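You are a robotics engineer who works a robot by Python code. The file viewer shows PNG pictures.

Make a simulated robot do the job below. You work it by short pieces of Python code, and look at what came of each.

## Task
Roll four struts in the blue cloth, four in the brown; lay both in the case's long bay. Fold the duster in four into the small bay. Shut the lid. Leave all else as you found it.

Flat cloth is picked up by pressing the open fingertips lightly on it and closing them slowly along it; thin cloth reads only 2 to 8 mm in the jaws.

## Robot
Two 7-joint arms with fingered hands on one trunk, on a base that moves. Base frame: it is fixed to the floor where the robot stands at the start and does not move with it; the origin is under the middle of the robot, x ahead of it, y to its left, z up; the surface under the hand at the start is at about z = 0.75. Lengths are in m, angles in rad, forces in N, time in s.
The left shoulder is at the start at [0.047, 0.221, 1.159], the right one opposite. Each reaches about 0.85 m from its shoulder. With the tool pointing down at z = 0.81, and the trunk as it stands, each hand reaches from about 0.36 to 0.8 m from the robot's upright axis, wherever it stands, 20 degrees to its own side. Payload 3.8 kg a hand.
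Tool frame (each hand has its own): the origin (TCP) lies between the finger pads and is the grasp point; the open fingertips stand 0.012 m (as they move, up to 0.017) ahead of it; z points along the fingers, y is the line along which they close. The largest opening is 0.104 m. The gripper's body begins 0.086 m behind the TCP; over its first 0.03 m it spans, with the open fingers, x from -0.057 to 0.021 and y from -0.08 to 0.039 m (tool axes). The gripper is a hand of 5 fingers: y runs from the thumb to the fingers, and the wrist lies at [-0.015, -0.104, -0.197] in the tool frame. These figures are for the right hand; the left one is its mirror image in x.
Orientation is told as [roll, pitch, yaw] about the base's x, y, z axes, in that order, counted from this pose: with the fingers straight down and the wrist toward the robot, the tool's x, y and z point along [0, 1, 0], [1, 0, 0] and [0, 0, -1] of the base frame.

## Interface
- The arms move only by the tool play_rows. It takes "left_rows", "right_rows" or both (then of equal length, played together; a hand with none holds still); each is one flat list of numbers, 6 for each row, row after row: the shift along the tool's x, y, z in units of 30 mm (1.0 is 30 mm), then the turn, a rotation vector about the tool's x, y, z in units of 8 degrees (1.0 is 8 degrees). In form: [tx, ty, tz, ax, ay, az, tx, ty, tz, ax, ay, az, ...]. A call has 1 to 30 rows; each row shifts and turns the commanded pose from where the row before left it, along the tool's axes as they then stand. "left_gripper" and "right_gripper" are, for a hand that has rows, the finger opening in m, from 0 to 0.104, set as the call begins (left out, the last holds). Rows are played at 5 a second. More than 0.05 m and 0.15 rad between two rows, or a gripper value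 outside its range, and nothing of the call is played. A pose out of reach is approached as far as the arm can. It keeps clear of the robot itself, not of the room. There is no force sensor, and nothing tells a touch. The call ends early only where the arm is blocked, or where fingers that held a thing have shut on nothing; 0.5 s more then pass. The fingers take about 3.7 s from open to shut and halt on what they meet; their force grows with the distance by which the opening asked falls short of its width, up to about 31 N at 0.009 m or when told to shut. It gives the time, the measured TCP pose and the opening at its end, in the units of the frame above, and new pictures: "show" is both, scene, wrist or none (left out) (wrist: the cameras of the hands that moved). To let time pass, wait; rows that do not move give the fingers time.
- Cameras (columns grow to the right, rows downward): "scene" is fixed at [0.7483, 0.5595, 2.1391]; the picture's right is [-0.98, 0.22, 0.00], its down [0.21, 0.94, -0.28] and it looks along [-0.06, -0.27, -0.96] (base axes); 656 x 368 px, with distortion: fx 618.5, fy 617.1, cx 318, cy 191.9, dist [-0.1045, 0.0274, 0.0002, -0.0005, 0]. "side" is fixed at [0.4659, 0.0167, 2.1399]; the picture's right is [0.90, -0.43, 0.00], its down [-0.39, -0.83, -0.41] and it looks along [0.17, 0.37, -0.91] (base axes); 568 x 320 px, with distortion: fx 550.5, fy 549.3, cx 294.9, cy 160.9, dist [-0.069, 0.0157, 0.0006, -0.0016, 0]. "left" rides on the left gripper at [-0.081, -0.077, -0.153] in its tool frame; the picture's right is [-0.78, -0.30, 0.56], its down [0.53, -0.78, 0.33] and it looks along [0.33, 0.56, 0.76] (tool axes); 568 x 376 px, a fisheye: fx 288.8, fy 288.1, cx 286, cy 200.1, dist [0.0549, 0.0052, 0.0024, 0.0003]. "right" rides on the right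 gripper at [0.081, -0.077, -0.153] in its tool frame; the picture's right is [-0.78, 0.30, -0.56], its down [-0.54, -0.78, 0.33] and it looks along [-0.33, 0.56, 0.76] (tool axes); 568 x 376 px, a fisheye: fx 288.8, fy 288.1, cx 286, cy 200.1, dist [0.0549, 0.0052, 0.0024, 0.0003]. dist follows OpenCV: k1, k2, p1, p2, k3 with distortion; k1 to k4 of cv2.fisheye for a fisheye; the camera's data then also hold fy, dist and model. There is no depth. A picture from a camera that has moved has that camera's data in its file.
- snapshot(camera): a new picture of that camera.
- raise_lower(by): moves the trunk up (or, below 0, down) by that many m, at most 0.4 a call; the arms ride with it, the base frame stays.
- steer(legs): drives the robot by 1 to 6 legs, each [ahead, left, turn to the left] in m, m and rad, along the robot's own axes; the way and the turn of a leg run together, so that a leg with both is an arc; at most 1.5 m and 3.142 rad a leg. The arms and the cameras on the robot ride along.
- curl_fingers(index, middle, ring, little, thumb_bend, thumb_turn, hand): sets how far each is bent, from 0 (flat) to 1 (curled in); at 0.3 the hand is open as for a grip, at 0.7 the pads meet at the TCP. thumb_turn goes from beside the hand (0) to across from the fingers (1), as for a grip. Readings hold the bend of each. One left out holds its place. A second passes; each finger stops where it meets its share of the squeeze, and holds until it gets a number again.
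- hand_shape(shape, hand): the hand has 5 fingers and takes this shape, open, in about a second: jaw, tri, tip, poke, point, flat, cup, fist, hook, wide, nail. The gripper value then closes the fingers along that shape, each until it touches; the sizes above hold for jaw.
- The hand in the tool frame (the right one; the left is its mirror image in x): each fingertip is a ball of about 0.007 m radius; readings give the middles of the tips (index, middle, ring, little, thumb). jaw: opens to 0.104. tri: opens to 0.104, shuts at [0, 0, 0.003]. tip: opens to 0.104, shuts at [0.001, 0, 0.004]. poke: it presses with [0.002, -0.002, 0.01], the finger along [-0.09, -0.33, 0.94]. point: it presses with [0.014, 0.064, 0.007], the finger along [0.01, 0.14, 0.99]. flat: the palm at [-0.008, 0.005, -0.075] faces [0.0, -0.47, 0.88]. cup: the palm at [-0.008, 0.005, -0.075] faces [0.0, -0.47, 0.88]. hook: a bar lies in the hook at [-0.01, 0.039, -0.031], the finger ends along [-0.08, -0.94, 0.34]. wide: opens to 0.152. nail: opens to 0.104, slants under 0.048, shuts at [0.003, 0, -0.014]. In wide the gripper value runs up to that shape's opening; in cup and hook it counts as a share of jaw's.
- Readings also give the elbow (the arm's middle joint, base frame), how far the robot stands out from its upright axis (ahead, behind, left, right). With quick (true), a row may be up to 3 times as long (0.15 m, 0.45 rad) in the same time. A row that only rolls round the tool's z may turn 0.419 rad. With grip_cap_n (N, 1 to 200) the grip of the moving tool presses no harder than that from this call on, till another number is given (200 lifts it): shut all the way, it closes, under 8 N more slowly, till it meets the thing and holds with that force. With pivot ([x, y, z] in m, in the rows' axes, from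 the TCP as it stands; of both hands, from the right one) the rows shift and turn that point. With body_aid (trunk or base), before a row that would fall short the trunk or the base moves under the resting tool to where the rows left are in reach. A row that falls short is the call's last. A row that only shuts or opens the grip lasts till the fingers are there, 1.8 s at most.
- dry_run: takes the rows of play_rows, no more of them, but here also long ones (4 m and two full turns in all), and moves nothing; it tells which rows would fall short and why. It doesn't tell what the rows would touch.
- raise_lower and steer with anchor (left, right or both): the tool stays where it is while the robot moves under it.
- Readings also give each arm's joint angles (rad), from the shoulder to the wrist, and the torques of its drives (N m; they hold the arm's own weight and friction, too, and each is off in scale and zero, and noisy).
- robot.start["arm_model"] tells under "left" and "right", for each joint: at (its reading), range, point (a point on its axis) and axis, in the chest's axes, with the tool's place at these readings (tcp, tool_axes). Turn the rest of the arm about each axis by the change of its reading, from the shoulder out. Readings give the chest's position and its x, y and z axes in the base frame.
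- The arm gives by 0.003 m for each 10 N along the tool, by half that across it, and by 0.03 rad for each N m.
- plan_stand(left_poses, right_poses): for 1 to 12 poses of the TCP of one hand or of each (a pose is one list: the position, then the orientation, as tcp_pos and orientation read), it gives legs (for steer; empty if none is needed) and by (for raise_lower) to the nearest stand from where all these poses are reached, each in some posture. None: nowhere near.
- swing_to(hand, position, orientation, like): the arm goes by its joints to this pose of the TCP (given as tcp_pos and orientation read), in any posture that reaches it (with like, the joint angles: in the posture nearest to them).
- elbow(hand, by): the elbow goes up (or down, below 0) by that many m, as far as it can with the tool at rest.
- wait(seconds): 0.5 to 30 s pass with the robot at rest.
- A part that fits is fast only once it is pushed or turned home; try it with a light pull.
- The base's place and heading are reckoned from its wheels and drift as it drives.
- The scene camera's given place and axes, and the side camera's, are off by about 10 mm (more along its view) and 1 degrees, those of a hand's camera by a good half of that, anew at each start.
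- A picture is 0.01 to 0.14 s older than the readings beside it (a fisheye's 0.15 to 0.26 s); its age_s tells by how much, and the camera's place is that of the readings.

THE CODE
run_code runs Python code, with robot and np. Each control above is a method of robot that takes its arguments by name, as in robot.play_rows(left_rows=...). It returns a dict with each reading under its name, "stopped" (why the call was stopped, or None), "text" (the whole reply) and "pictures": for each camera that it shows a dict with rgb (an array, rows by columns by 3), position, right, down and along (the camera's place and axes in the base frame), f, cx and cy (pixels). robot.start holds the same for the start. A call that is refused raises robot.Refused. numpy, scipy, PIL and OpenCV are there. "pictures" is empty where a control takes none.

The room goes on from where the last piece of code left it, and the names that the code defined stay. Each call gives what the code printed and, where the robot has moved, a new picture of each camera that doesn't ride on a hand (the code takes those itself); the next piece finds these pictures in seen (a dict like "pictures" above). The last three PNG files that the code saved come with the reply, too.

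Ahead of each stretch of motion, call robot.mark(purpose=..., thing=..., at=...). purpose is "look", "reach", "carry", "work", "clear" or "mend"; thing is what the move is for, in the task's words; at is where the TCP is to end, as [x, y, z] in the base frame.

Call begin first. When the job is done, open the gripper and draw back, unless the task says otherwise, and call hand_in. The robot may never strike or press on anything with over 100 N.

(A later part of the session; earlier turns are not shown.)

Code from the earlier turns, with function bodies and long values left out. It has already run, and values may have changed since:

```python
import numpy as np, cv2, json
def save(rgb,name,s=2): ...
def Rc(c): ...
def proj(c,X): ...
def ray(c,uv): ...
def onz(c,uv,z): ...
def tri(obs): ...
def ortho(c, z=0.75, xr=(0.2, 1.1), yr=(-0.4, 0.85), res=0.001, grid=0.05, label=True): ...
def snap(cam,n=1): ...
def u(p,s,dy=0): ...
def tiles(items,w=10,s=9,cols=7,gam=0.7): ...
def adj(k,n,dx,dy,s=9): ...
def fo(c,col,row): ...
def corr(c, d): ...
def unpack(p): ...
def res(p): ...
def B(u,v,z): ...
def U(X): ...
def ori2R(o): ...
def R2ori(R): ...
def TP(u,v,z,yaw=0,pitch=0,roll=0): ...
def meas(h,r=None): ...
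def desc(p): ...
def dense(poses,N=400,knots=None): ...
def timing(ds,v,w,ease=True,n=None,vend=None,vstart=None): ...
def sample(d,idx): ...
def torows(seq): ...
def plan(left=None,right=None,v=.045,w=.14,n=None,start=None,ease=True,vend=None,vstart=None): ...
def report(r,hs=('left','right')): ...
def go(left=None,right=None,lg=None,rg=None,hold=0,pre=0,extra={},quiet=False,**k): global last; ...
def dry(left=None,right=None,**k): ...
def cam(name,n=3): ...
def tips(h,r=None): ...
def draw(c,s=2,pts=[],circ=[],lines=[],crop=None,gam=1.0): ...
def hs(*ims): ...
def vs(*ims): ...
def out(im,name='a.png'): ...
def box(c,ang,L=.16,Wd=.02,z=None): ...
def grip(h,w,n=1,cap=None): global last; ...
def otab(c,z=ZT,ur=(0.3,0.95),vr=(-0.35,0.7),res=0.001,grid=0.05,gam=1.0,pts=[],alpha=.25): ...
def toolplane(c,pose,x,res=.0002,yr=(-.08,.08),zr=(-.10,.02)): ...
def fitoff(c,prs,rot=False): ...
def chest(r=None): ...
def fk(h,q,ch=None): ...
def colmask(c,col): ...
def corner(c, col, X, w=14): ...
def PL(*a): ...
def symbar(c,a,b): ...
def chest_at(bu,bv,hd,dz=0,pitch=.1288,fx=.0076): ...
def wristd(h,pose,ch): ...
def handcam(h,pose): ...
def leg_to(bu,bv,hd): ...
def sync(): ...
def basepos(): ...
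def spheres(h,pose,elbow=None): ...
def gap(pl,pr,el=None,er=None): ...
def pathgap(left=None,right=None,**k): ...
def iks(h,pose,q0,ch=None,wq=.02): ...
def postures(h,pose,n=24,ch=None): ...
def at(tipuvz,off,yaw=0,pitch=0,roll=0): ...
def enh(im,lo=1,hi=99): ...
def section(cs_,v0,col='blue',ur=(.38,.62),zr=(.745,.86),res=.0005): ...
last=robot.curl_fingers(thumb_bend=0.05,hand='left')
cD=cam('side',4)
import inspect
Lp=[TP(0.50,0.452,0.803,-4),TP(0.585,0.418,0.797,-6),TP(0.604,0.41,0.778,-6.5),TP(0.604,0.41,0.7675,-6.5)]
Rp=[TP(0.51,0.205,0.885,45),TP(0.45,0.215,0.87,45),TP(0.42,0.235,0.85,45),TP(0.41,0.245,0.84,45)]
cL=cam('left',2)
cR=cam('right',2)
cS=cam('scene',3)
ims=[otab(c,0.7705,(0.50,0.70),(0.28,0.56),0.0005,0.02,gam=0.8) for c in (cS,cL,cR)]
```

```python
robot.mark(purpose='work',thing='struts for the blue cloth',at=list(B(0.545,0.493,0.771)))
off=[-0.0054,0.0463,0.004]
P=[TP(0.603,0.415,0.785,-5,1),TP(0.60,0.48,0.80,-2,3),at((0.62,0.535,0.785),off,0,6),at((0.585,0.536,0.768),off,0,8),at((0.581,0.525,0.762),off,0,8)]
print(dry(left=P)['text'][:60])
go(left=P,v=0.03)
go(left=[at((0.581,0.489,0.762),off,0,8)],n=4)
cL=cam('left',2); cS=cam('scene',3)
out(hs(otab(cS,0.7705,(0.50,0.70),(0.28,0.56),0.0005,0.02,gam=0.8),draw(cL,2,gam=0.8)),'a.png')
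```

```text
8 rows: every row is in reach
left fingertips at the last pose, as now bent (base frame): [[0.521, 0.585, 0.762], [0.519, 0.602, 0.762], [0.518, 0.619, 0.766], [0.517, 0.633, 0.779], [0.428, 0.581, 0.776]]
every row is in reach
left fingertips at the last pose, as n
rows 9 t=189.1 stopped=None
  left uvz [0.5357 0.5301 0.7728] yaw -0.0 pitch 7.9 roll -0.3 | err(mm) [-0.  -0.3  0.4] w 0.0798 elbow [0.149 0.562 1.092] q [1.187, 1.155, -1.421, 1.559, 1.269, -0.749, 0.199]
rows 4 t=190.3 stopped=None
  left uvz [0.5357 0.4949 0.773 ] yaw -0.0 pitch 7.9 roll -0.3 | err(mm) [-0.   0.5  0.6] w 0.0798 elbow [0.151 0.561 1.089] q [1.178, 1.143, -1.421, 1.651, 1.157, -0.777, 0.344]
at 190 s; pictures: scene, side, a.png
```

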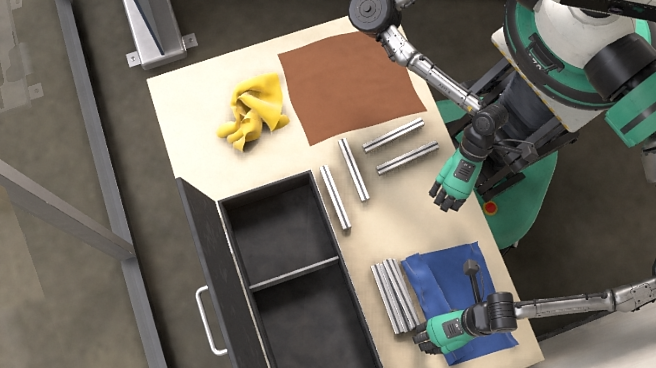

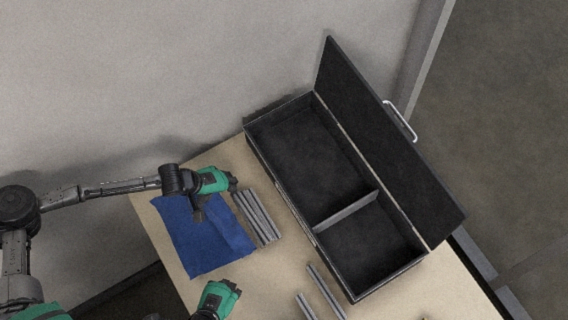

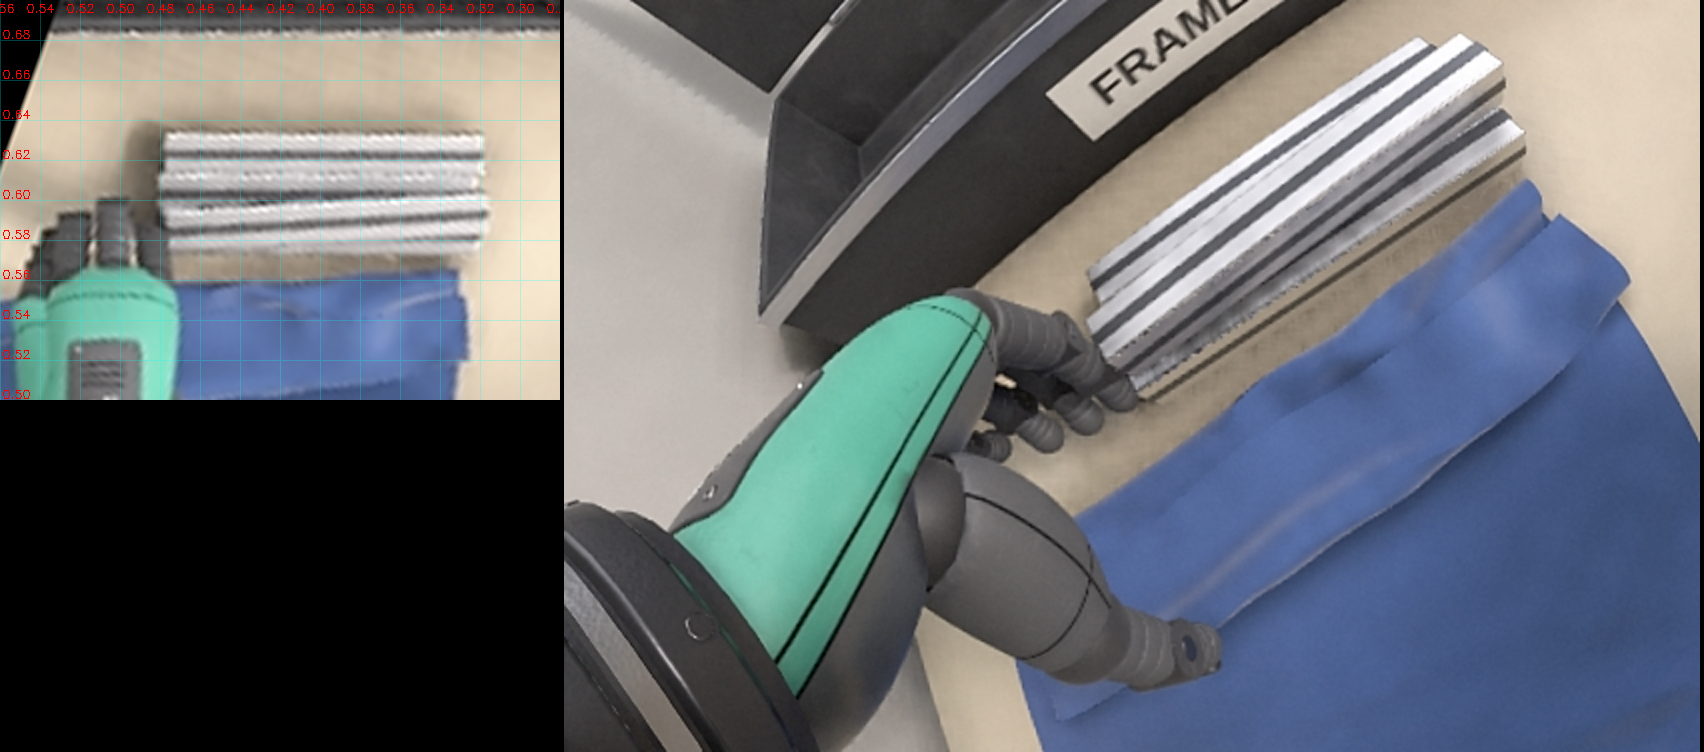

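```python
print(last.keys())
print({k:last[k] for k in last if 'chest' in k or 'trunk' in k})
def chain(h,poses,q0=None):
    q=np.array(q0 if q0 is not None else meas_q(h))
    for p in poses:
        r=iks(h,p,q); 
        yield r
        q=r[0]
r=iks('left',TP(0.412,0.565,0.759,-5),np.array([1.178,1.143,-1.421,1.651,1.157,-0.777,0.344])); print(r)
print(fk('left',np.array([1.178,1.143,-1.421,1.651,1.157,-0.777,0.344])))
print(robot.start['arm_model']['left'])
```

```text
dict_keys(['stopped', 'text', 'time_s', 'left_tcp_pos', 'left_orientation', 'left_gripper_width', 'left_shape', 'left_bend', 'left_fingertips', 'left_joint angles', 'left_joint torques', 'left_elbow', 'right_tcp_pos', 'right_orientation', 'right_gripper_width', 'right_shape', 'right_bend', 'right_fingertips', 'right_joint angles', 'right_joint torques', 'right_elbow', "left joints allow a turn about the tool's z of", 'trunk travel left (down, up)', 'robot x, y, heading', 'stands out', 'chest position', 'chest axes', 'pictures'])
{'trunk travel left (down, up)': [-0.235, 0.221], 'chest position': [0.1108, 0.0701, 1.1636], 'chest axes': [[0.919, 0.3729, -0.1283], [-0.376, 0.9266, -0.0001], [0.1189, 0.0484, 0.9917]]}
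(array([ 1.0596,  1.5735, -1.5408,  1.8299,  1.489 , -0.3408, -0.1317]), np.float64(0.0015717038253720643))
(array([0.479 , 0.5498, 0.7738]), array([[-0.1074,  0.9849, -0.1362],
       [ 0.9942,  0.1058, -0.0191],
       [-0.0043, -0.1374, -0.9904]]), array([[0.0902, 0.2257, 1.1588],
       [0.0642, 0.2897, 1.1588],
       [0.0636, 0.3754, 1.1407],
       [0.0899, 0.5737, 1.089 ],
       [0.1909, 0.588 , 1.0506],
       [0.4014, 0.5574, 0.9834],
       [0.4279, 0.56  , 0.9353]]))
{'at': [-0.25621, 1.20724, 0.81559, 2.20575, 1.28037, -1.49173, 0.35151], 'range': [[-1.15192, 2.96706], [-0.40143, 2.56563], [-2.56563, 2.56563], [0.03491, 2.51327], [-2.86234, 2.86234], [-2.00713, 2.00713], [-3.00197, 3.00197]], 'point': [[0.0397, 0.1519, 0.0003], [0.0397, 0.221, 0.0003], [0.0318, 0.3028, -0.0299], [0.0381, 0.5016, -0.0858], [0.1268, 0.4921, -0.0231], [0.2888, 0.4149, 0.1094], [0.327, 0.4148, 0.0699]], 'axis': [[0.0, -1.0, -0.0001], [0.9674, 0.0, -0.2532], [0.0901, -0.9347, 0.344], [0.5423, -0.2437, -0.8041], [-0.726, 0.3459, -0.5944], [-0.25, -0.9379, -0.2405], [-0.696, 0.0014, 0.7181]], 'slides': [False, False, False, False, False, False, False], 'tcp': [0.4168, 0.3997, -0.0734], 'tool_axes': [[0.003, 1.0, 0.0009], [0.9923, -0.0031, 0.1237], [0.1237, 0.0005, -0.9923]]}
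at 190 s; pictures: none, as the robot has not moved
```

```python
def chain(h,poses,q0=None,dz=0.0,steps=4,show=True):
    from scipy.spatial.transform import Rotation as Rr, Slerp
    q=np.array(q0 if q0 is not None else last[h+'_joint angles'],float)
    prev=None; res=[]
    for p in poses:
        p=(np.array(p[0])-np.array([0,0,dz]),p[1])
        if prev is None: 
            f=fk(h,q); prev=(f[0],f[1])
        sl=Slerp([0,1],Rr.from_matrix([prev[1],p[1]]))
        for s in np.linspace(0,1,steps+1)[1:]:
            q,e=iks(h,(prev[0]*(1-s)+p[0]*s,sl(s).as_matrix()),q)
        J=fk(h,q)[2]
        if show: print(h[0],U(p[0]+np.array([0,0,dz])).round(3),'err %.4f'%e,q.round(2),'elb',U(J[3]).round(3),'wr',U(J[5]).round(3))
        res.append((q.copy(),e)); prev=p
    return res
for yl in (-5,10):
    chain('left',[TP(0.412,0.565,0.759,yl),TP(0.42,0.53,0.9,yl,-10),TP(0.42,0.50,1.07,yl,-30),TP(0.40,0.50,1.03,yl,-30),TP(0.57,0.50,0.87,0,-15),TP(0.643,0.498,0.772,0,-15)]); print()
chain('right',[TP(0.403,0.37,0.759,40),TP(0.42,0.335,0.9,40,-10),TP(0.42,0.305,1.07,40,-30),TP(0.40,0.305,1.03,40,-30),TP(0.57,0.305,0.87,20,-15),TP(0.643,0.303,0.772,5,-15)])
```

```text
l [0.412 0.565 0.759] err 0.0008 [ 1.03  1.57 -1.51  1.83  1.49 -0.34 -0.14] elb [0.038 0.569 1.142] wr [0.309 0.589 0.956]
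l [0.42 0.53 0.9 ] err 0.0000 [ 1.16  1.85 -1.38  2.16  1.55 -0.4  -0.05] elb [-0.024  0.547  1.191] wr [0.285 0.557 1.076]
l [0.42 0.5  1.07] err 0.0002 [ 1.48  2.12 -1.3   2.38  1.93 -0.38 -0.24] elb [-0.095  0.502  1.195] wr [0.233 0.531 1.189]
l [0.4  0.5  1.03] err 0.0001 [ 1.54  2.19 -1.5   2.42  1.98 -0.32 -0.43] elb [-0.112  0.488  1.185] wr [0.213 0.531 1.149]
l [0.57 0.5  0.87] err 0.0001 [ 1.48  1.33 -1.69  1.87  0.88 -0.44  0.67] elb [0.11  0.573 1.134] wr [0.418 0.515 1.033]
l [0.643 0.498 0.772] err 0.0001 [ 1.31  0.98 -1.68  1.42  0.75 -0.27  0.77] elb [0.199 0.545 1.085] wr [0.491 0.513 0.935]

l [0.412 0.565 0.759] err 0.0004 [ 1.01  1.58 -1.51  1.92  0.86 -0.4   0.69] elb [0.036 0.568 1.144] wr [0.307 0.562 0.956]
l [0.42 0.53 0.9 ] err 0.0000 [ 1.14  1.86 -1.37  2.28  0.9  -0.5   0.75] elb [-0.025  0.547  1.193] wr [0.282 0.521 1.076]
l [0.42 0.5  1.07] err 0.0395 [ 1.31  2.15 -1.14  2.5   1.14 -0.39  0.71] elb [-0.094  0.496  1.223] wr [0.234 0.49  1.192]
l [0.4  0.5  1.03] err 0.0946 [ 1.34  2.21 -1.34  2.5   1.19 -0.25  0.54] elb [-0.107  0.485  1.218] wr [0.215 0.504 1.153]
l [0.57 0.5  0.87] err 0.0005 [ 1.45  1.34 -1.65  1.87  0.88 -0.44  0.66] elb [0.109 0.573 1.132] wr [0.418 0.515 1.033]
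l [0.643 0.498 0.772] err 0.0001 [ 1.29  0.98 -1.65  1.42  0.76 -0.28  0.75] elb [0.198 0.545 1.082] wr [0.491 0.513 0.935]

r [0.403 0.37  0.759] err 0.0001 [ 1.07 -0.1  -1.65  1.5   0.33 -1.33  1.31] elb [ 0.422 -0.024  0.988] wr [0.333 0.291 0.956]
r [0.42  0.335 0.9  ] err 0.0000 [ 1.23  0.05 -1.51  1.93  0.33 -1.57  1.32] elb [ 0.464 -0.059  1.028] wr [0.325 0.235 1.076]
r [0.42  0.305 1.07 ] err 0.0000 [ 1.43  0.09 -1.34  2.24  0.26 -1.79  1.31] elb [ 0.489 -0.065  1.087] wr [0.285 0.172 1.189]
r [0.4   0.305 1.03 ] err 0.0000 [ 1.38  0.08 -1.47  2.26  0.16 -1.8   1.38] elb [ 0.484 -0.061  1.071] wr [0.265 0.172 1.149]
r [0.57  0.305 0.87 ] err 0.0001 [ 1.23  0.15 -1.49  1.69  0.21 -1.49  1.44] elb [ 0.473 -0.088  1.029] wr [0.432 0.239 1.034]
r [0.643 0.303 0.772] err 0.0001 [ 1.14 -0.02 -1.53  1.17  0.1  -1.34  1.61] elb [ 0.445 -0.044  1.005] wr [0.493 0.275 0.936]
at 190 s; pictures: none, as the robot has not moved
```

```python
for yl,pt in ((-8,-10),(-15,-15),(-15,0)):
    chain('left',[TP(0.412,0.565,0.759,-5),TP(0.415,0.54,0.9,yl,pt/2),TP(0.41,0.52,1.07,yl,pt),TP(0.385,0.51,1.04,yl,pt),TP(0.57,0.50,0.87,0,-15)]); print()
for yr,pt in ((40,-10),(40,-20),(30,-20)):
    chain('right',[TP(0.403,0.37,0.759,40),TP(0.41,0.345,0.9,yr,pt/2),TP(0.405,0.325,1.07,yr,pt),TP(0.38,0.315,1.04,yr,pt),TP(0.57,0.305,0.87,20,-15)]); print()
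print(gap(TP(0.412,0.565,0.759,-5),TP(0.403,0.37,0.759,40)), gap(TP(0.41,0.52,1.07,-15,-15),TP(0.405,0.325,1.07,40,-15)),gap(TP(0.643,0.498,0.772,0,-15),TP(0.643,0.303,0.772,5,-15)),gap(TP(0.643,0.498,0.772,-10,-15),TP(0.643,0.303,0.772,10,-15)))
```

```text
l [0.412 0.565 0.759] err 0.0008 [ 1.03  1.57 -1.51  1.83  1.49 -0.34 -0.14] elb [0.038 0.569 1.142] wr [0.309 0.589 0.956]
l [0.415 0.54  0.9  ] err 0.0001 [ 1.18  1.82 -1.35  2.1   1.68 -0.54 -0.21] elb [-0.017  0.551  1.186] wr [0.297 0.572 1.087]
l [0.41 0.52 1.07] err 0.0001 [ 1.39  1.93 -1.04  2.19  1.9  -0.89 -0.14] elb [-0.049  0.534  1.197] wr [0.276 0.554 1.246]
l [0.385 0.51  1.04 ] err 0.0000 [ 1.39  2.05 -1.15  2.29  1.92 -0.78 -0.2 ] elb [-0.077  0.515  1.204] wr [0.251 0.544 1.216]
l [0.57 0.5  0.87] err 0.0004 [ 1.14  1.33 -1.3   1.87  0.91 -0.5   0.57] elb [0.104 0.571 1.113] wr [0.418 0.515 1.033]

l [0.412 0.565 0.759] err 0.0008 [ 1.03  1.57 -1.51  1.83  1.49 -0.34 -0.14] elb [0.038 0.569 1.142] wr [0.309 0.589 0.956]
l [0.415 0.54  0.9  ] err 0.0002 [ 1.22  1.81 -1.39  2.05  1.93 -0.54 -0.55] elb [-0.017  0.551  1.183] wr [0.294 0.588 1.082]
l [0.41 0.52 1.07] err 0.0001 [ 1.41  1.96 -1.11  2.15  2.1  -0.81 -0.43] elb [-0.057  0.529  1.196] wr [0.267 0.574 1.233]
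l [0.385 0.51  1.04 ] err 0.0000 [ 1.43  2.07 -1.23  2.25  2.14 -0.73 -0.52] elb [-0.083  0.511  1.2  ] wr [0.242 0.564 1.203]
l [0.57 0.5  0.87] err 0.0006 [ 1.15  1.33 -1.31  1.87  0.91 -0.49  0.57] elb [0.104 0.571 1.114] wr [0.418 0.515 1.034]

l [0.412 0.565 0.759] err 0.0008 [ 1.03  1.57 -1.51  1.83  1.49 -0.34 -0.14] elb [0.038 0.569 1.142] wr [0.309 0.589 0.956]
l [0.415 0.54  0.9  ] err 0.0001 [ 1.21  1.75 -1.32  2.03  1.77 -0.71 -0.37] elb [-0.001  0.558  1.176] wr [0.318 0.582 1.097]
l [0.41 0.52 1.07] err 0.0001 [ 1.41  1.75 -0.98  2.06  1.89 -1.18 -0.2 ] elb [-0.005  0.556  1.182] wr [0.313 0.562 1.267]
l [0.385 0.51  1.04 ] err 0.0000 [ 1.4   1.88 -1.07  2.18  1.91 -1.06 -0.24] elb [-0.038  0.541  1.191] wr [0.288 0.552 1.237]
l [0.57 0.5  0.87] err 0.0007 [ 1.11  1.33 -1.27  1.87  0.91 -0.5   0.56] elb [0.103 0.571 1.111] wr [0.418 0.515 1.034]

r [0.403 0.37  0.759] err 0.0001 [ 1.07 -0.1  -1.65  1.5   0.33 -1.33  1.31] elb [ 0.422 -0.024  0.988] wr [0.333 0.291 0.956]
r [0.41  0.345 0.9  ] err 0.0000 [ 1.23 -0.01 -1.47  1.85  0.42 -1.6   1.28] elb [ 0.459 -0.041  1.03 ] wr [0.327 0.256 1.087]
r [0.405 0.325 1.07 ] err 0.0001 [ 1.45 -0.08 -1.17  1.98  0.61 -1.89  1.21] elb [ 0.474 -0.018  1.097] wr [0.31  0.225 1.246]
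r [0.38  0.315 1.04 ] err 0.0000 [ 1.4  -0.07 -1.25  2.06  0.56 -1.91  1.28] elb [ 0.471 -0.02   1.081] wr [0.285 0.215 1.216]
r [0.57  0.305 0.87 ] err 0.0001 [ 1.23  0.15 -1.49  1.69  0.21 -1.49  1.44] elb [ 0.473 -0.088  1.028] wr [0.432 0.239 1.034]

r [0.403 0.37  0.759] err 0.0001 [ 1.07 -0.1  -1.65  1.5   0.33 -1.33  1.31] elb [ 0.422 -0.024  0.988] wr [0.333 0.291 0.956]
r [0.41  0.345 0.9  ] err 0.0000 [ 1.23  0.01 -1.52  1.9   0.32 -1.59  1.33] elb [ 0.459 -0.046  1.027] wr [0.315 0.245 1.076]
r [0.405 0.325 1.07 ] err 0.0000 [ 1.43 -0.04 -1.25  2.09  0.43 -1.85  1.26] elb [ 0.477 -0.029  1.091] wr [0.288 0.207 1.22 ]
r [0.38  0.315 1.04 ] err 0.0000 [ 1.39 -0.04 -1.34  2.16  0.37 -1.88  1.33] elb [ 0.473 -0.029  1.077] wr [0.263 0.197 1.19 ]
r [0.57  0.305 0.87 ] err 0.0000 [ 1.23  0.15 -1.48  1.69  0.21 -1.49  1.43] elb [ 0.472 -0.088  1.027] wr [0.432 0.239 1.034]

r [0.403 0.37  0.759] err 0.0001 [ 1.07 -0.1  -1.65  1.5   0.33 -1.33  1.31] elb [ 0.422 -0.024  0.988] wr [0.333 0.291 0.956]
r [0.41  0.345 0.9  ] err 0.0000 [ 1.2  -0.07 -1.52  1.84  0.27 -1.73  1.44] elb [ 0.447 -0.025  1.022] wr [0.299 0.263 1.076]
r [0.405 0.325 1.07 ] err 0.0002 [ 1.47 -0.13 -1.29  2.02  0.4  -2.    1.38] elb [ 0.468 -0.005  1.101] wr [0.269 0.229 1.22 ]
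r [0.38  0.315 1.04 ] err 0.0001 [ 1.53 -0.12 -1.41  2.08  0.46 -2.    1.56] elb [ 0.472 -0.007  1.114] wr [0.244 0.219 1.19 ]
r [0.57  0.305 0.87 ] err 0.0001 [ 1.36  0.16 -1.6   1.69  0.31 -1.46  1.55] elb [ 0.486 -0.085  1.059] wr [0.432 0.239 1.034]

(0.062, (12, 12)) (0.106, (12, 12)) (-0.008, (12, 12)) (0.023, (12, 12))
at 190 s; pictures: none, as the robot has not moved
```

```python
robot.mark(purpose='reach',thing='blue cloth',at=list(B(0.412,0.565,0.759)))
Lp=[TP(0.525,0.512,0.795,0,6),TP(0.46,0.55,0.812,-4,2),TP(0.418,0.564,0.79,-5,0.5),TP(0.412,0.565,0.769,-5,0.5)]
Rp=[TP(0.408,0.265,0.83,44),TP(0.405,0.32,0.81,42),TP(0.403,0.364,0.787,40,0.5),TP(0.403,0.370,0.769,40,0.5)]
print(pathgap(left=Lp,right=Rp), dry(left=Lp,right=Rp)['text'][:40])
go(left=Lp,right=Rp,lg=0.028,v=0.025)
cL=cam('left',2); cR=cam('right',3)
def tp2(h): return [np.array([t[0],t[1],0.752]) for t in tips(h)]
def chk(h,c,ur,vr,z=0.752,res=0.0003):
    im=otab(c,z,ur,vr,res,0.01,gam=0.8,alpha=0.2).copy()
    for t in tips(h):
        t=U(t); cv2.circle(im,(int((vr[1]-t[1])/res),int((ur[1]-t[0])/res)),int(0.007/res),(255,255,0),1)
    return im
out(hs(chk('left',cL,(0.35,0.48),(0.49,0.63)),chk('right',cR,(0.35,0.48),(0.31,0.45))),'a.png')
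out(hs(draw(cL,1.5),draw(cR,1.5)),'b.png')
```

```text
7 rows: every row is in reach
left fingertips at the last pose, as now bent (base frame): [[0.395, 0.602, 0.765], [0.394, 0.619, 0.765], [0.394, 0.636, 0.769], [0.393, 0.65, 0.782], [0.302, 0.606, 0.767]]
right fingertips at the last pose, as now bent (base frame): [[0.371, 0.431, 0.766], [0.383, 0.419, 0.766], [0.395, 0.409, 0.77], [0.408, 0.399, 0.782], [0.345, 0.396, 0.767]]
((0.062, (12, 12)), 7) every row is in reach
left fingertips at
rows 9 t=192.7 stopped=None
  left uvz [0.4116 0.5651 0.7692] yaw -4.7 pitch 0.7 roll -0.1 | err(mm) [-0.4  0.1  0.2] w 0.0276 elbow [0.035 0.568 1.146] q [1.014, 1.592, -1.464, 1.852, 1.494, -0.382, -0.122]
  right uvz [0.4031 0.3701 0.7691] yaw 40.1 pitch 0.6 roll -0.2 | err(mm) [0.1 0.1 0.1] w 0.0291 elbow [ 0.424 -0.023  0.989] q [1.077, -0.105, -1.623, 1.517, 0.344, -1.358, 1.29]
at 193 s; pictures: scene, side, a.png, b.png
```

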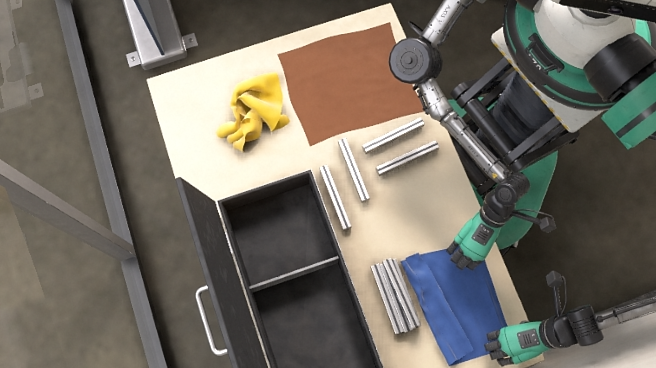

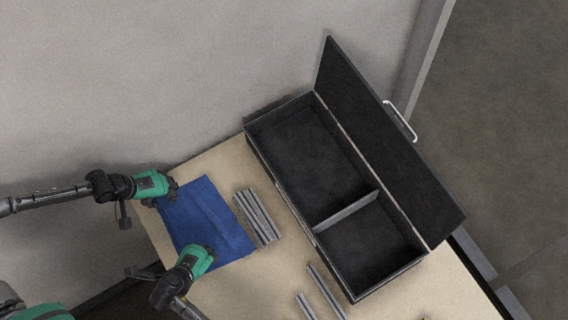

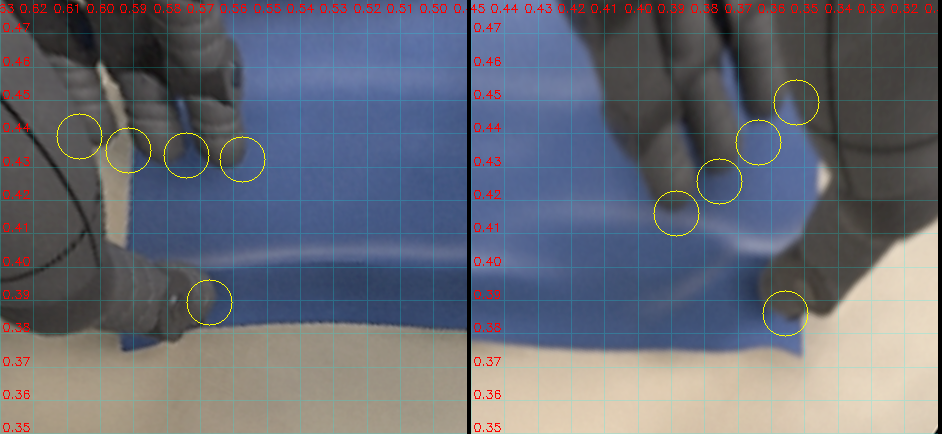

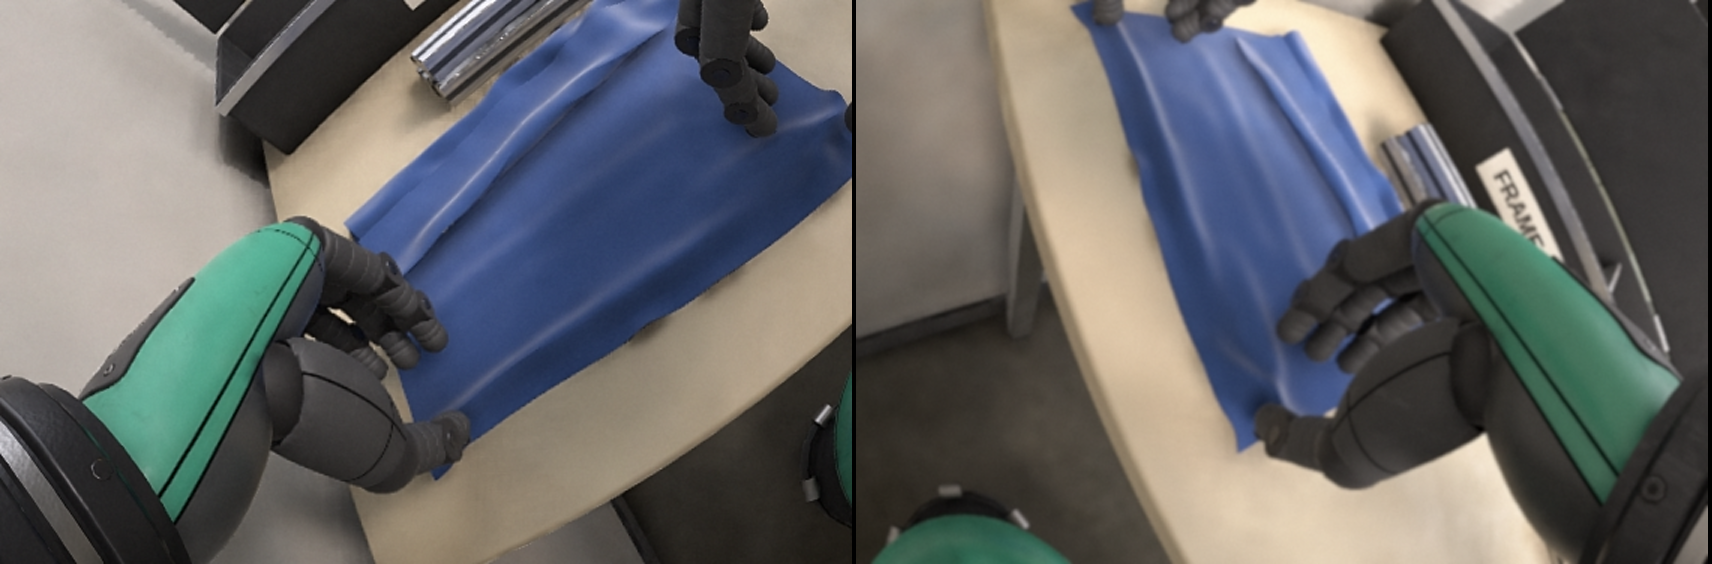

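```python
go(left=[TP(0.4095,0.571,0.759,-5,0.5)],right=[TP(0.401,0.3705,0.759,40,0.5)],n=2)
go(left=[TP(0.4165,0.5705,0.759,-5,0.5)],right=[TP(0.4065,0.375,0.759,40,0.5)],lg=0.0,rg=0.0,n=7,extra={'grip_cap_n':20})
robot.mark(purpose='mend',thing='blue cloth',at=list(B(0.41,0.52,1.07)))
go(left=[TP(0.419,0.569,0.795,-6,0)],right=[TP(0.409,0.375,0.795,40,0)],n=3)
cL=cam('left',2); cR=cam('right',2)
out(hs(draw(cL,1.5,gam=0.8),draw(cR,1.5,gam=0.8)),'b.png')
```

```text
rows 2 t=193.5 stopped=None
  left uvz [0.4097 0.5705 0.7606] yaw -4.8 pitch 0.6 roll -0.0 | err(mm) [ 0.2 -0.5  1.6] w 0.0276 elbow [0.038 0.568 1.143] q [1.0, 1.578, -1.473, 1.817, 1.536, -0.358, -0.175]
  right uvz [0.4016 0.3719 0.7625] yaw 40.2 pitch 0.2 roll 0.0 | err(mm) [0.6 1.4 3.5] w 0.0294 elbow [ 0.42  -0.023  0.986] q [1.063, -0.11, -1.632, 1.499, 0.325, -1.34, 1.297]
rows 7 t=195.5 stopped=None
  left uvz [0.416  0.5701 0.7618] yaw -4.7 pitch 0.6 roll -0.1 | err(mm) [-0.5 -0.4  2.8] w 0.0 elbow [0.042 0.569 1.14 ] q [1.005, 1.562, -1.463, 1.806, 1.525, -0.374, -0.161]
  right uvz [0.4058 0.3759 0.7628] yaw 40.2 pitch 0.4 roll -0.1 | err(mm) [-0.7  0.9  3.8] w 0.0 elbow [ 0.419 -0.018  0.987] q [1.066, -0.122, -1.623, 1.473, 0.335, -1.328, 1.279]
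rows 3 t=196.6 stopped=None
  left uvz [0.4188 0.5696 0.7957] yaw -6.2 pitch 0.1 roll -0.1 | err(mm) [-0.2  0.6  0.7] w 0.0 elbow [0.03  0.567 1.152] q [1.035, 1.618, -1.414, 1.862, 1.595, -0.442, -0.222]
  right uvz [0.4092 0.3754 0.795 ] yaw 40.1 pitch 0.1 roll 0.1 | err(mm) [0.2 0.4 0. ] w 0.0 elbow [ 0.427 -0.022  0.995] q [1.098, -0.108, -1.574, 1.543, 0.363, -1.395, 1.258]
at 197 s; pictures: scene, side, b.png
```

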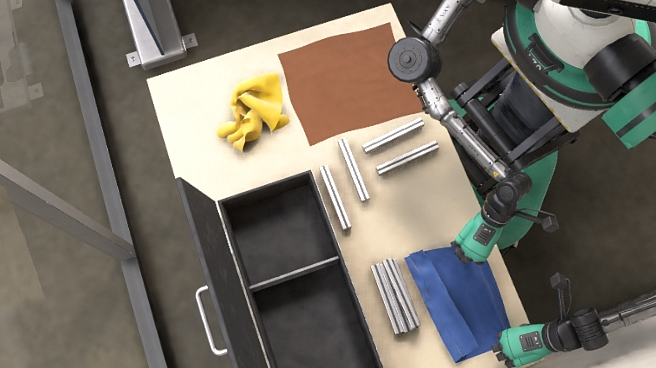

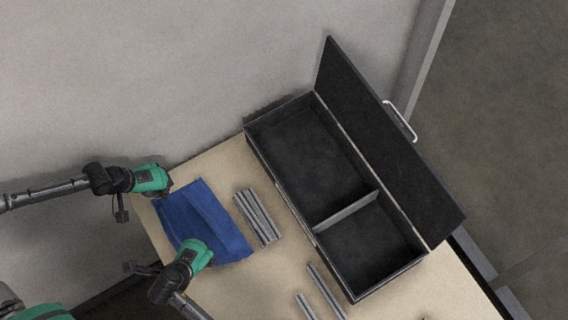

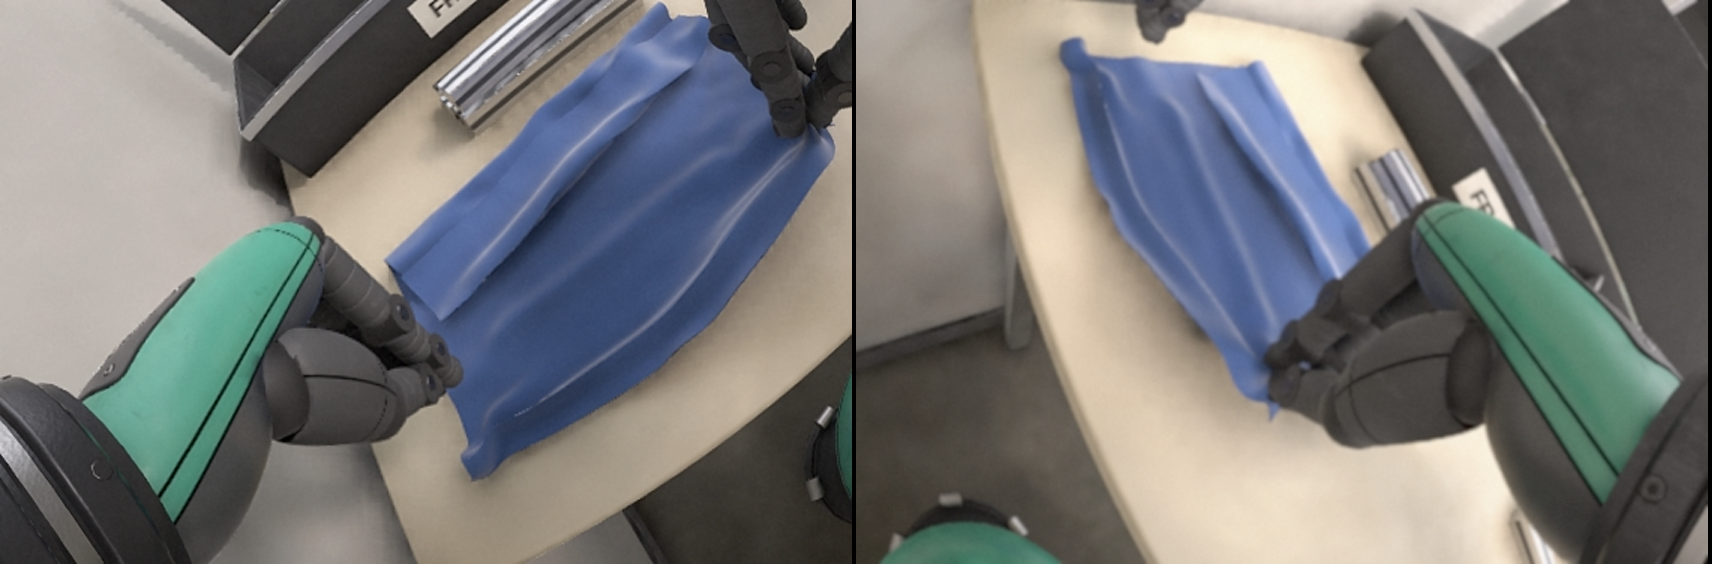

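```python
cS=cam('scene',3); cD=cam('side',3)
out(hs(chk('left',cL,(0.35,0.50),(0.47,0.63)),otab(cS,0.752,(0.35,0.50),(0.47,0.63),0.0003,0.01,gam=0.8),otab(cD,0.752,(0.35,0.50),(0.47,0.63),0.0003,0.01,gam=0.7)),'a.png')
out(hs(draw(cL,5,crop=(250,200,420,340),gam=0.8),draw(cR,5,crop=(110,0,260,110),gam=0.8)),'b.png')
print(last['left_fingertips'],last['left_bend'],last['right_fingertips'],last['right_bend'])
```

```text
[[-0.0066, 0.0017, 0.0038], [0.0112, 0.0013, 0.0044], [0.0279, 0.0042, 0.0004], [0.0432, 0.005, -0.012], [0.0023, 0.002, 0.0006]] [0.7, 0.71, 0.71, 0.71, 0.7, 1.0] [[0.0063, 0.0048, 0.0048], [-0.0131, 0.0006, 0.0036], [-0.0265, -0.0001, -0.0005], [-0.0429, 0.0011, -0.0122], [-0.0009, -0.0054, 0.0029]] [0.67, 0.71, 0.72, 0.72, 0.7, 1.0]
at 197 s; pictures: a.png, b.png
```

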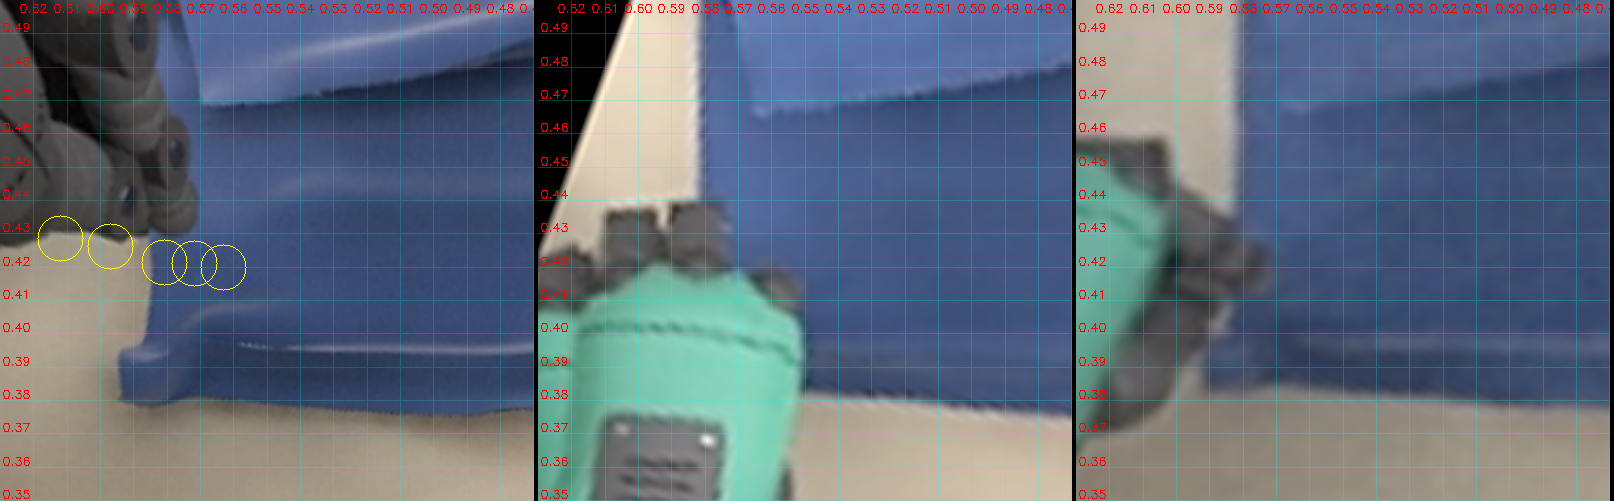

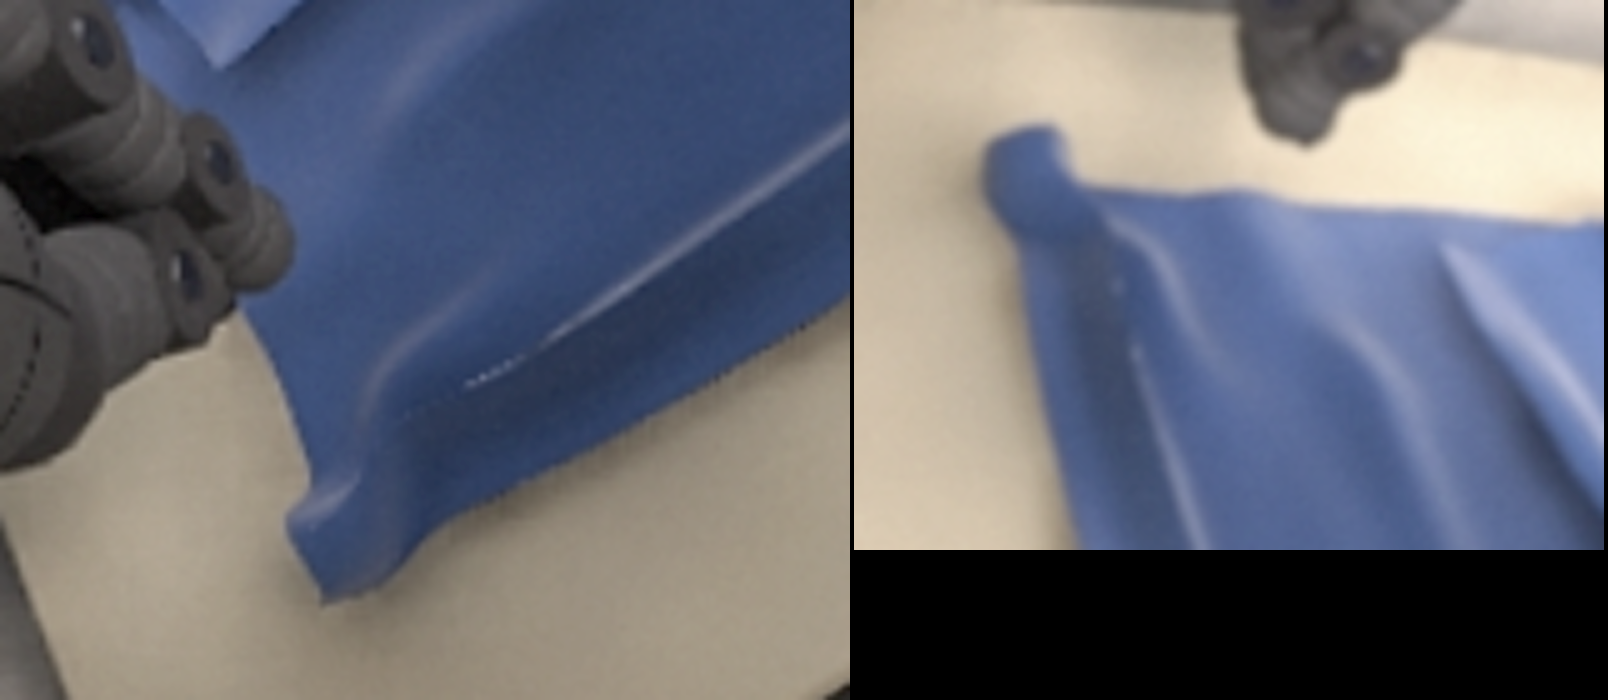

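```python
robot.mark(purpose='mend',thing='blue cloth',at=list(B(0.408,0.562,0.759)))
go(left=[TP(0.411,0.564,0.785,-5,-2),TP(0.4075,0.562,0.772,-5,-3),TP(0.4075,0.562,0.7595,-5,-3)],lg=0.032,n=7)
print([U(t).round(4) for t in tips('left')])
go(left=[TP(0.409,0.562,0.759,-5,-3)],lg=0.0,n=8,extra={'grip_cap_n':20})
print(last['left_fingertips'])
go(left=[TP(0.413,0.565,0.795,-6,-3)],n=3)
print(last['left_fingertips'])
cL=cam('left',2); cR=cam('right',2)
out(hs(draw(cL,1.5,gam=0.8),draw(cR,1.5,gam=0.8)),'b.png')
```

```text
rows 7 t=199.4 stopped=None
  left uvz [0.4079 0.5626 0.7618] yaw -5.0 pitch -2.9 roll -0.2 | err(mm) [0.4 0.6 2.3] w 0.0312 elbow [0.031 0.567 1.148] q [0.965, 1.607, -1.477, 1.857, 1.545, -0.262, -0.188]
[array([0.4313, 0.5542, 0.7576]), array([0.4319, 0.5709, 0.7594]), array([0.4348, 0.5878, 0.7624]), array([0.4366, 0.6027, 0.7751]), array([0.3847, 0.5655, 0.7577])]
rows 8 t=203.0 stopped=None
  left uvz [0.4087 0.5618 0.7613] yaw -5.0 pitch -3.0 roll -0.2 | err(mm) [-0.3 -0.2  2.3] w 0.0 elbow [0.031 0.567 1.147] q [0.965, 1.606, -1.477, 1.857, 1.536, -0.258, -0.18]
[[-0.0068, -0.001, 0.0025], [0.014, 0.0041, 0.0049], [0.0269, -0.0001, 0.0006], [0.0426, 0.001, -0.0124], [0.0028, 0.0018, 0.0007]]
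rows 3 t=204.0 stopped=None
  left uvz [0.4133 0.5654 0.7955] yaw -6.0 pitch -3.0 roll -0.1 | err(mm) [0.3 0.4 0.5] w 0.0 elbow [0.021 0.565 1.159] q [0.998, 1.656, -1.422, 1.897, 1.632, -0.344, -0.26]
[[-0.0068, -0.001, 0.0025], [0.0133, 0.0024, 0.0045], [0.0269, -0.0001, 0.0006], [0.0426, 0.001, -0.0124], [0.0017, 0.0055, -0.0001]]
at 204 s; pictures: scene, side, b.png
```

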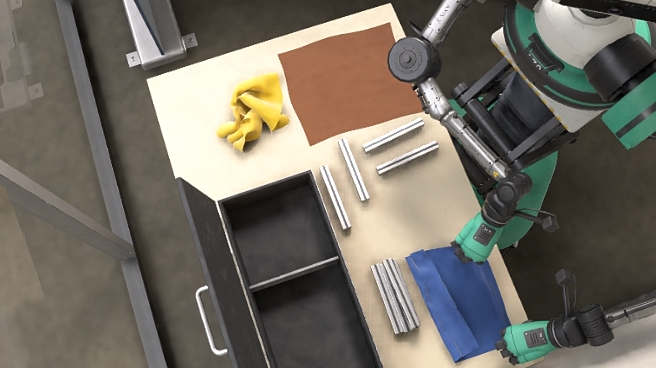

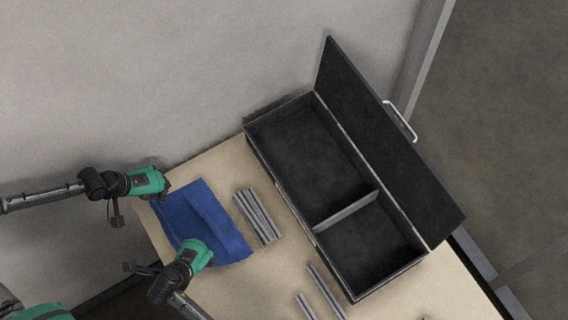

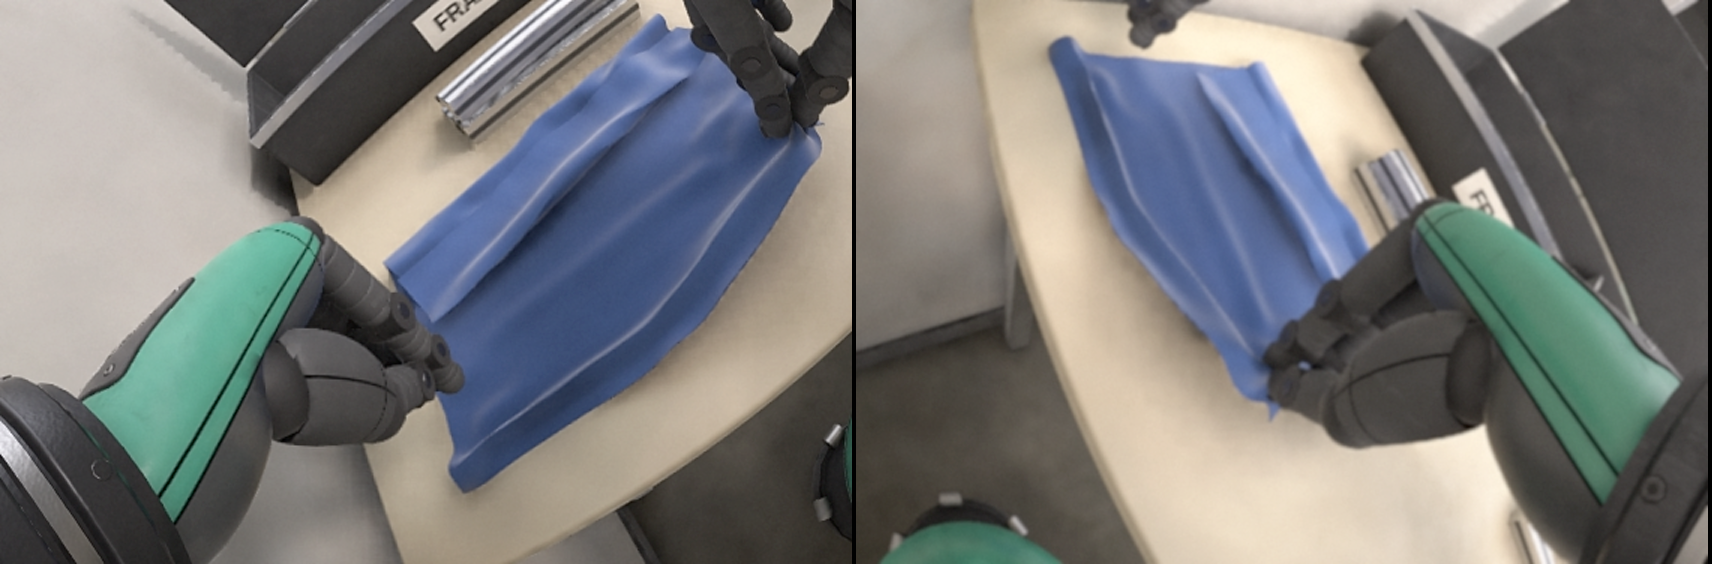

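```python
cL=cam('left',3); cR=cam('right',4); cS=cam('scene',3); cD=cam('side',3)
out(hs(chk('left',cL,(0.35,0.50),(0.47,0.63)),otab(cS,0.752,(0.35,0.50),(0.47,0.63),0.0003,0.01,gam=0.8),otab(cD,0.752,(0.35,0.50),(0.47,0.63),0.0003,0.01,gam=0.7)),'a.png')
out(hs(draw(cL,5,crop=(250,200,420,340),gam=0.8),draw(cR,5,crop=(110,0,260,140),gam=0.8)),'b.png')
```

```text
at 205 s; pictures: a.png, b.png
```

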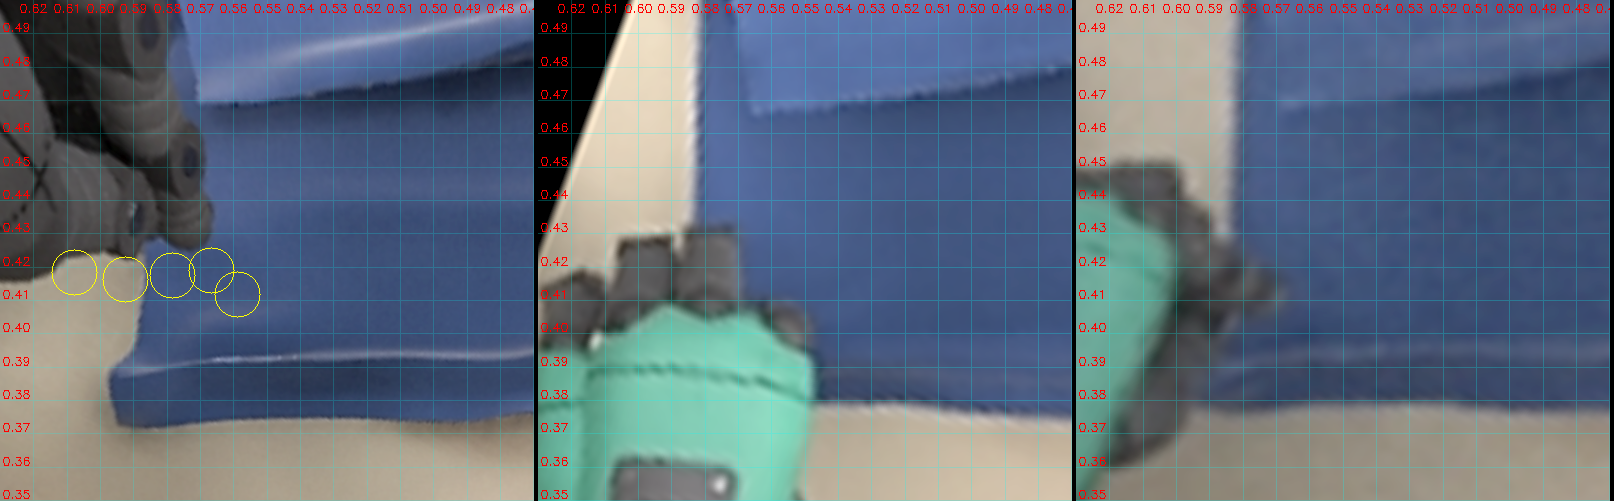

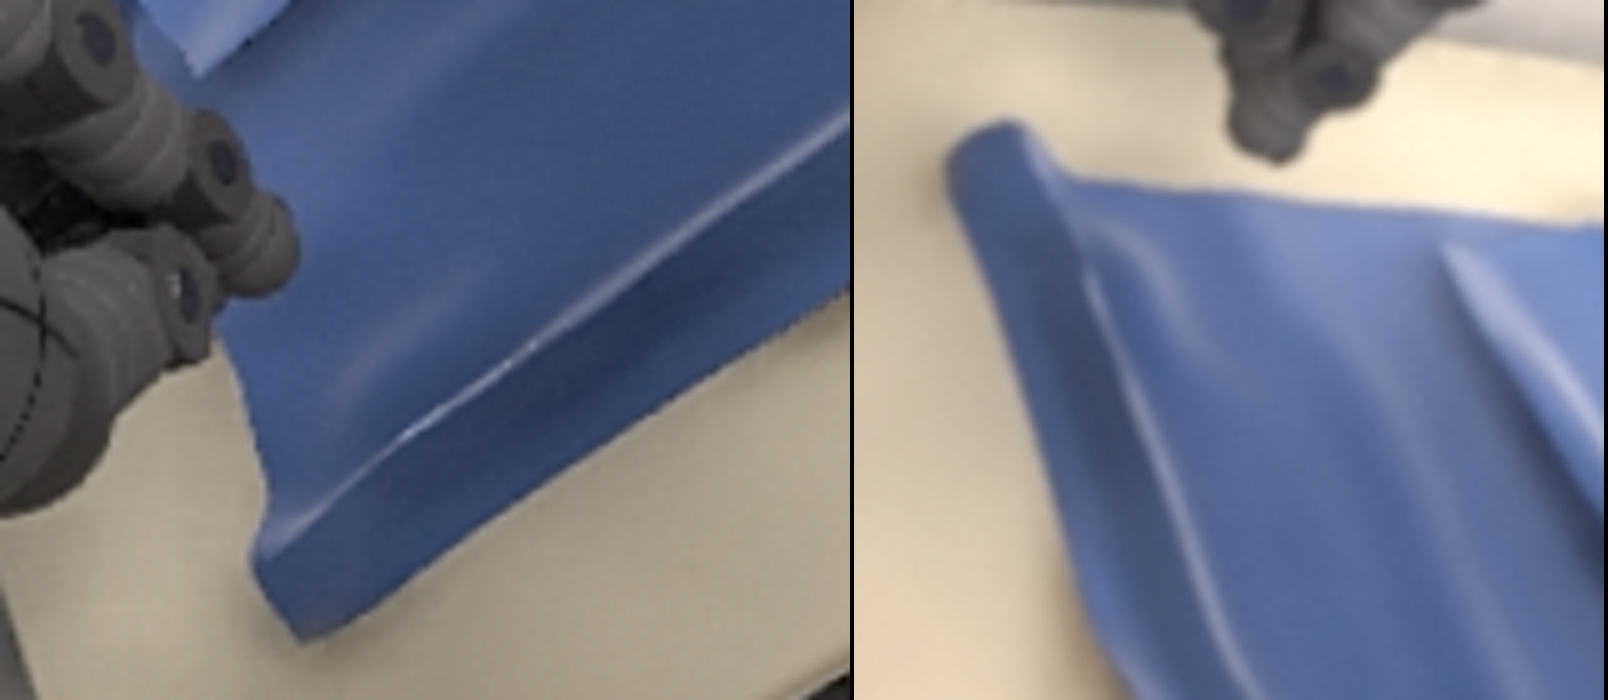

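```python
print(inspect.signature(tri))
def T(*a):
    r=tri(list(a)) if len(inspect.signature(tri).parameters)==1 else tri(*a)
    return r
for a,b in (((310.6,328.2),(128.8,34)),((300.4,312.4),(141.2,24.4)),((303.5,300),(154,35.5))):
    r=T((cL,a),(cR,b)); print(r, U(r[0] if isinstance(r,tuple) else r))
```

```text
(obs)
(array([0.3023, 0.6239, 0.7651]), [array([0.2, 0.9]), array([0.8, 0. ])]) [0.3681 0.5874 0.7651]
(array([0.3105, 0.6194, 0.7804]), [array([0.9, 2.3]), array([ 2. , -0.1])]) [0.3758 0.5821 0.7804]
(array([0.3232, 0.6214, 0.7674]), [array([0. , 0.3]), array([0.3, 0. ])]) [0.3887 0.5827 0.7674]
at 205 s; pictures: none, as the robot has not moved
```

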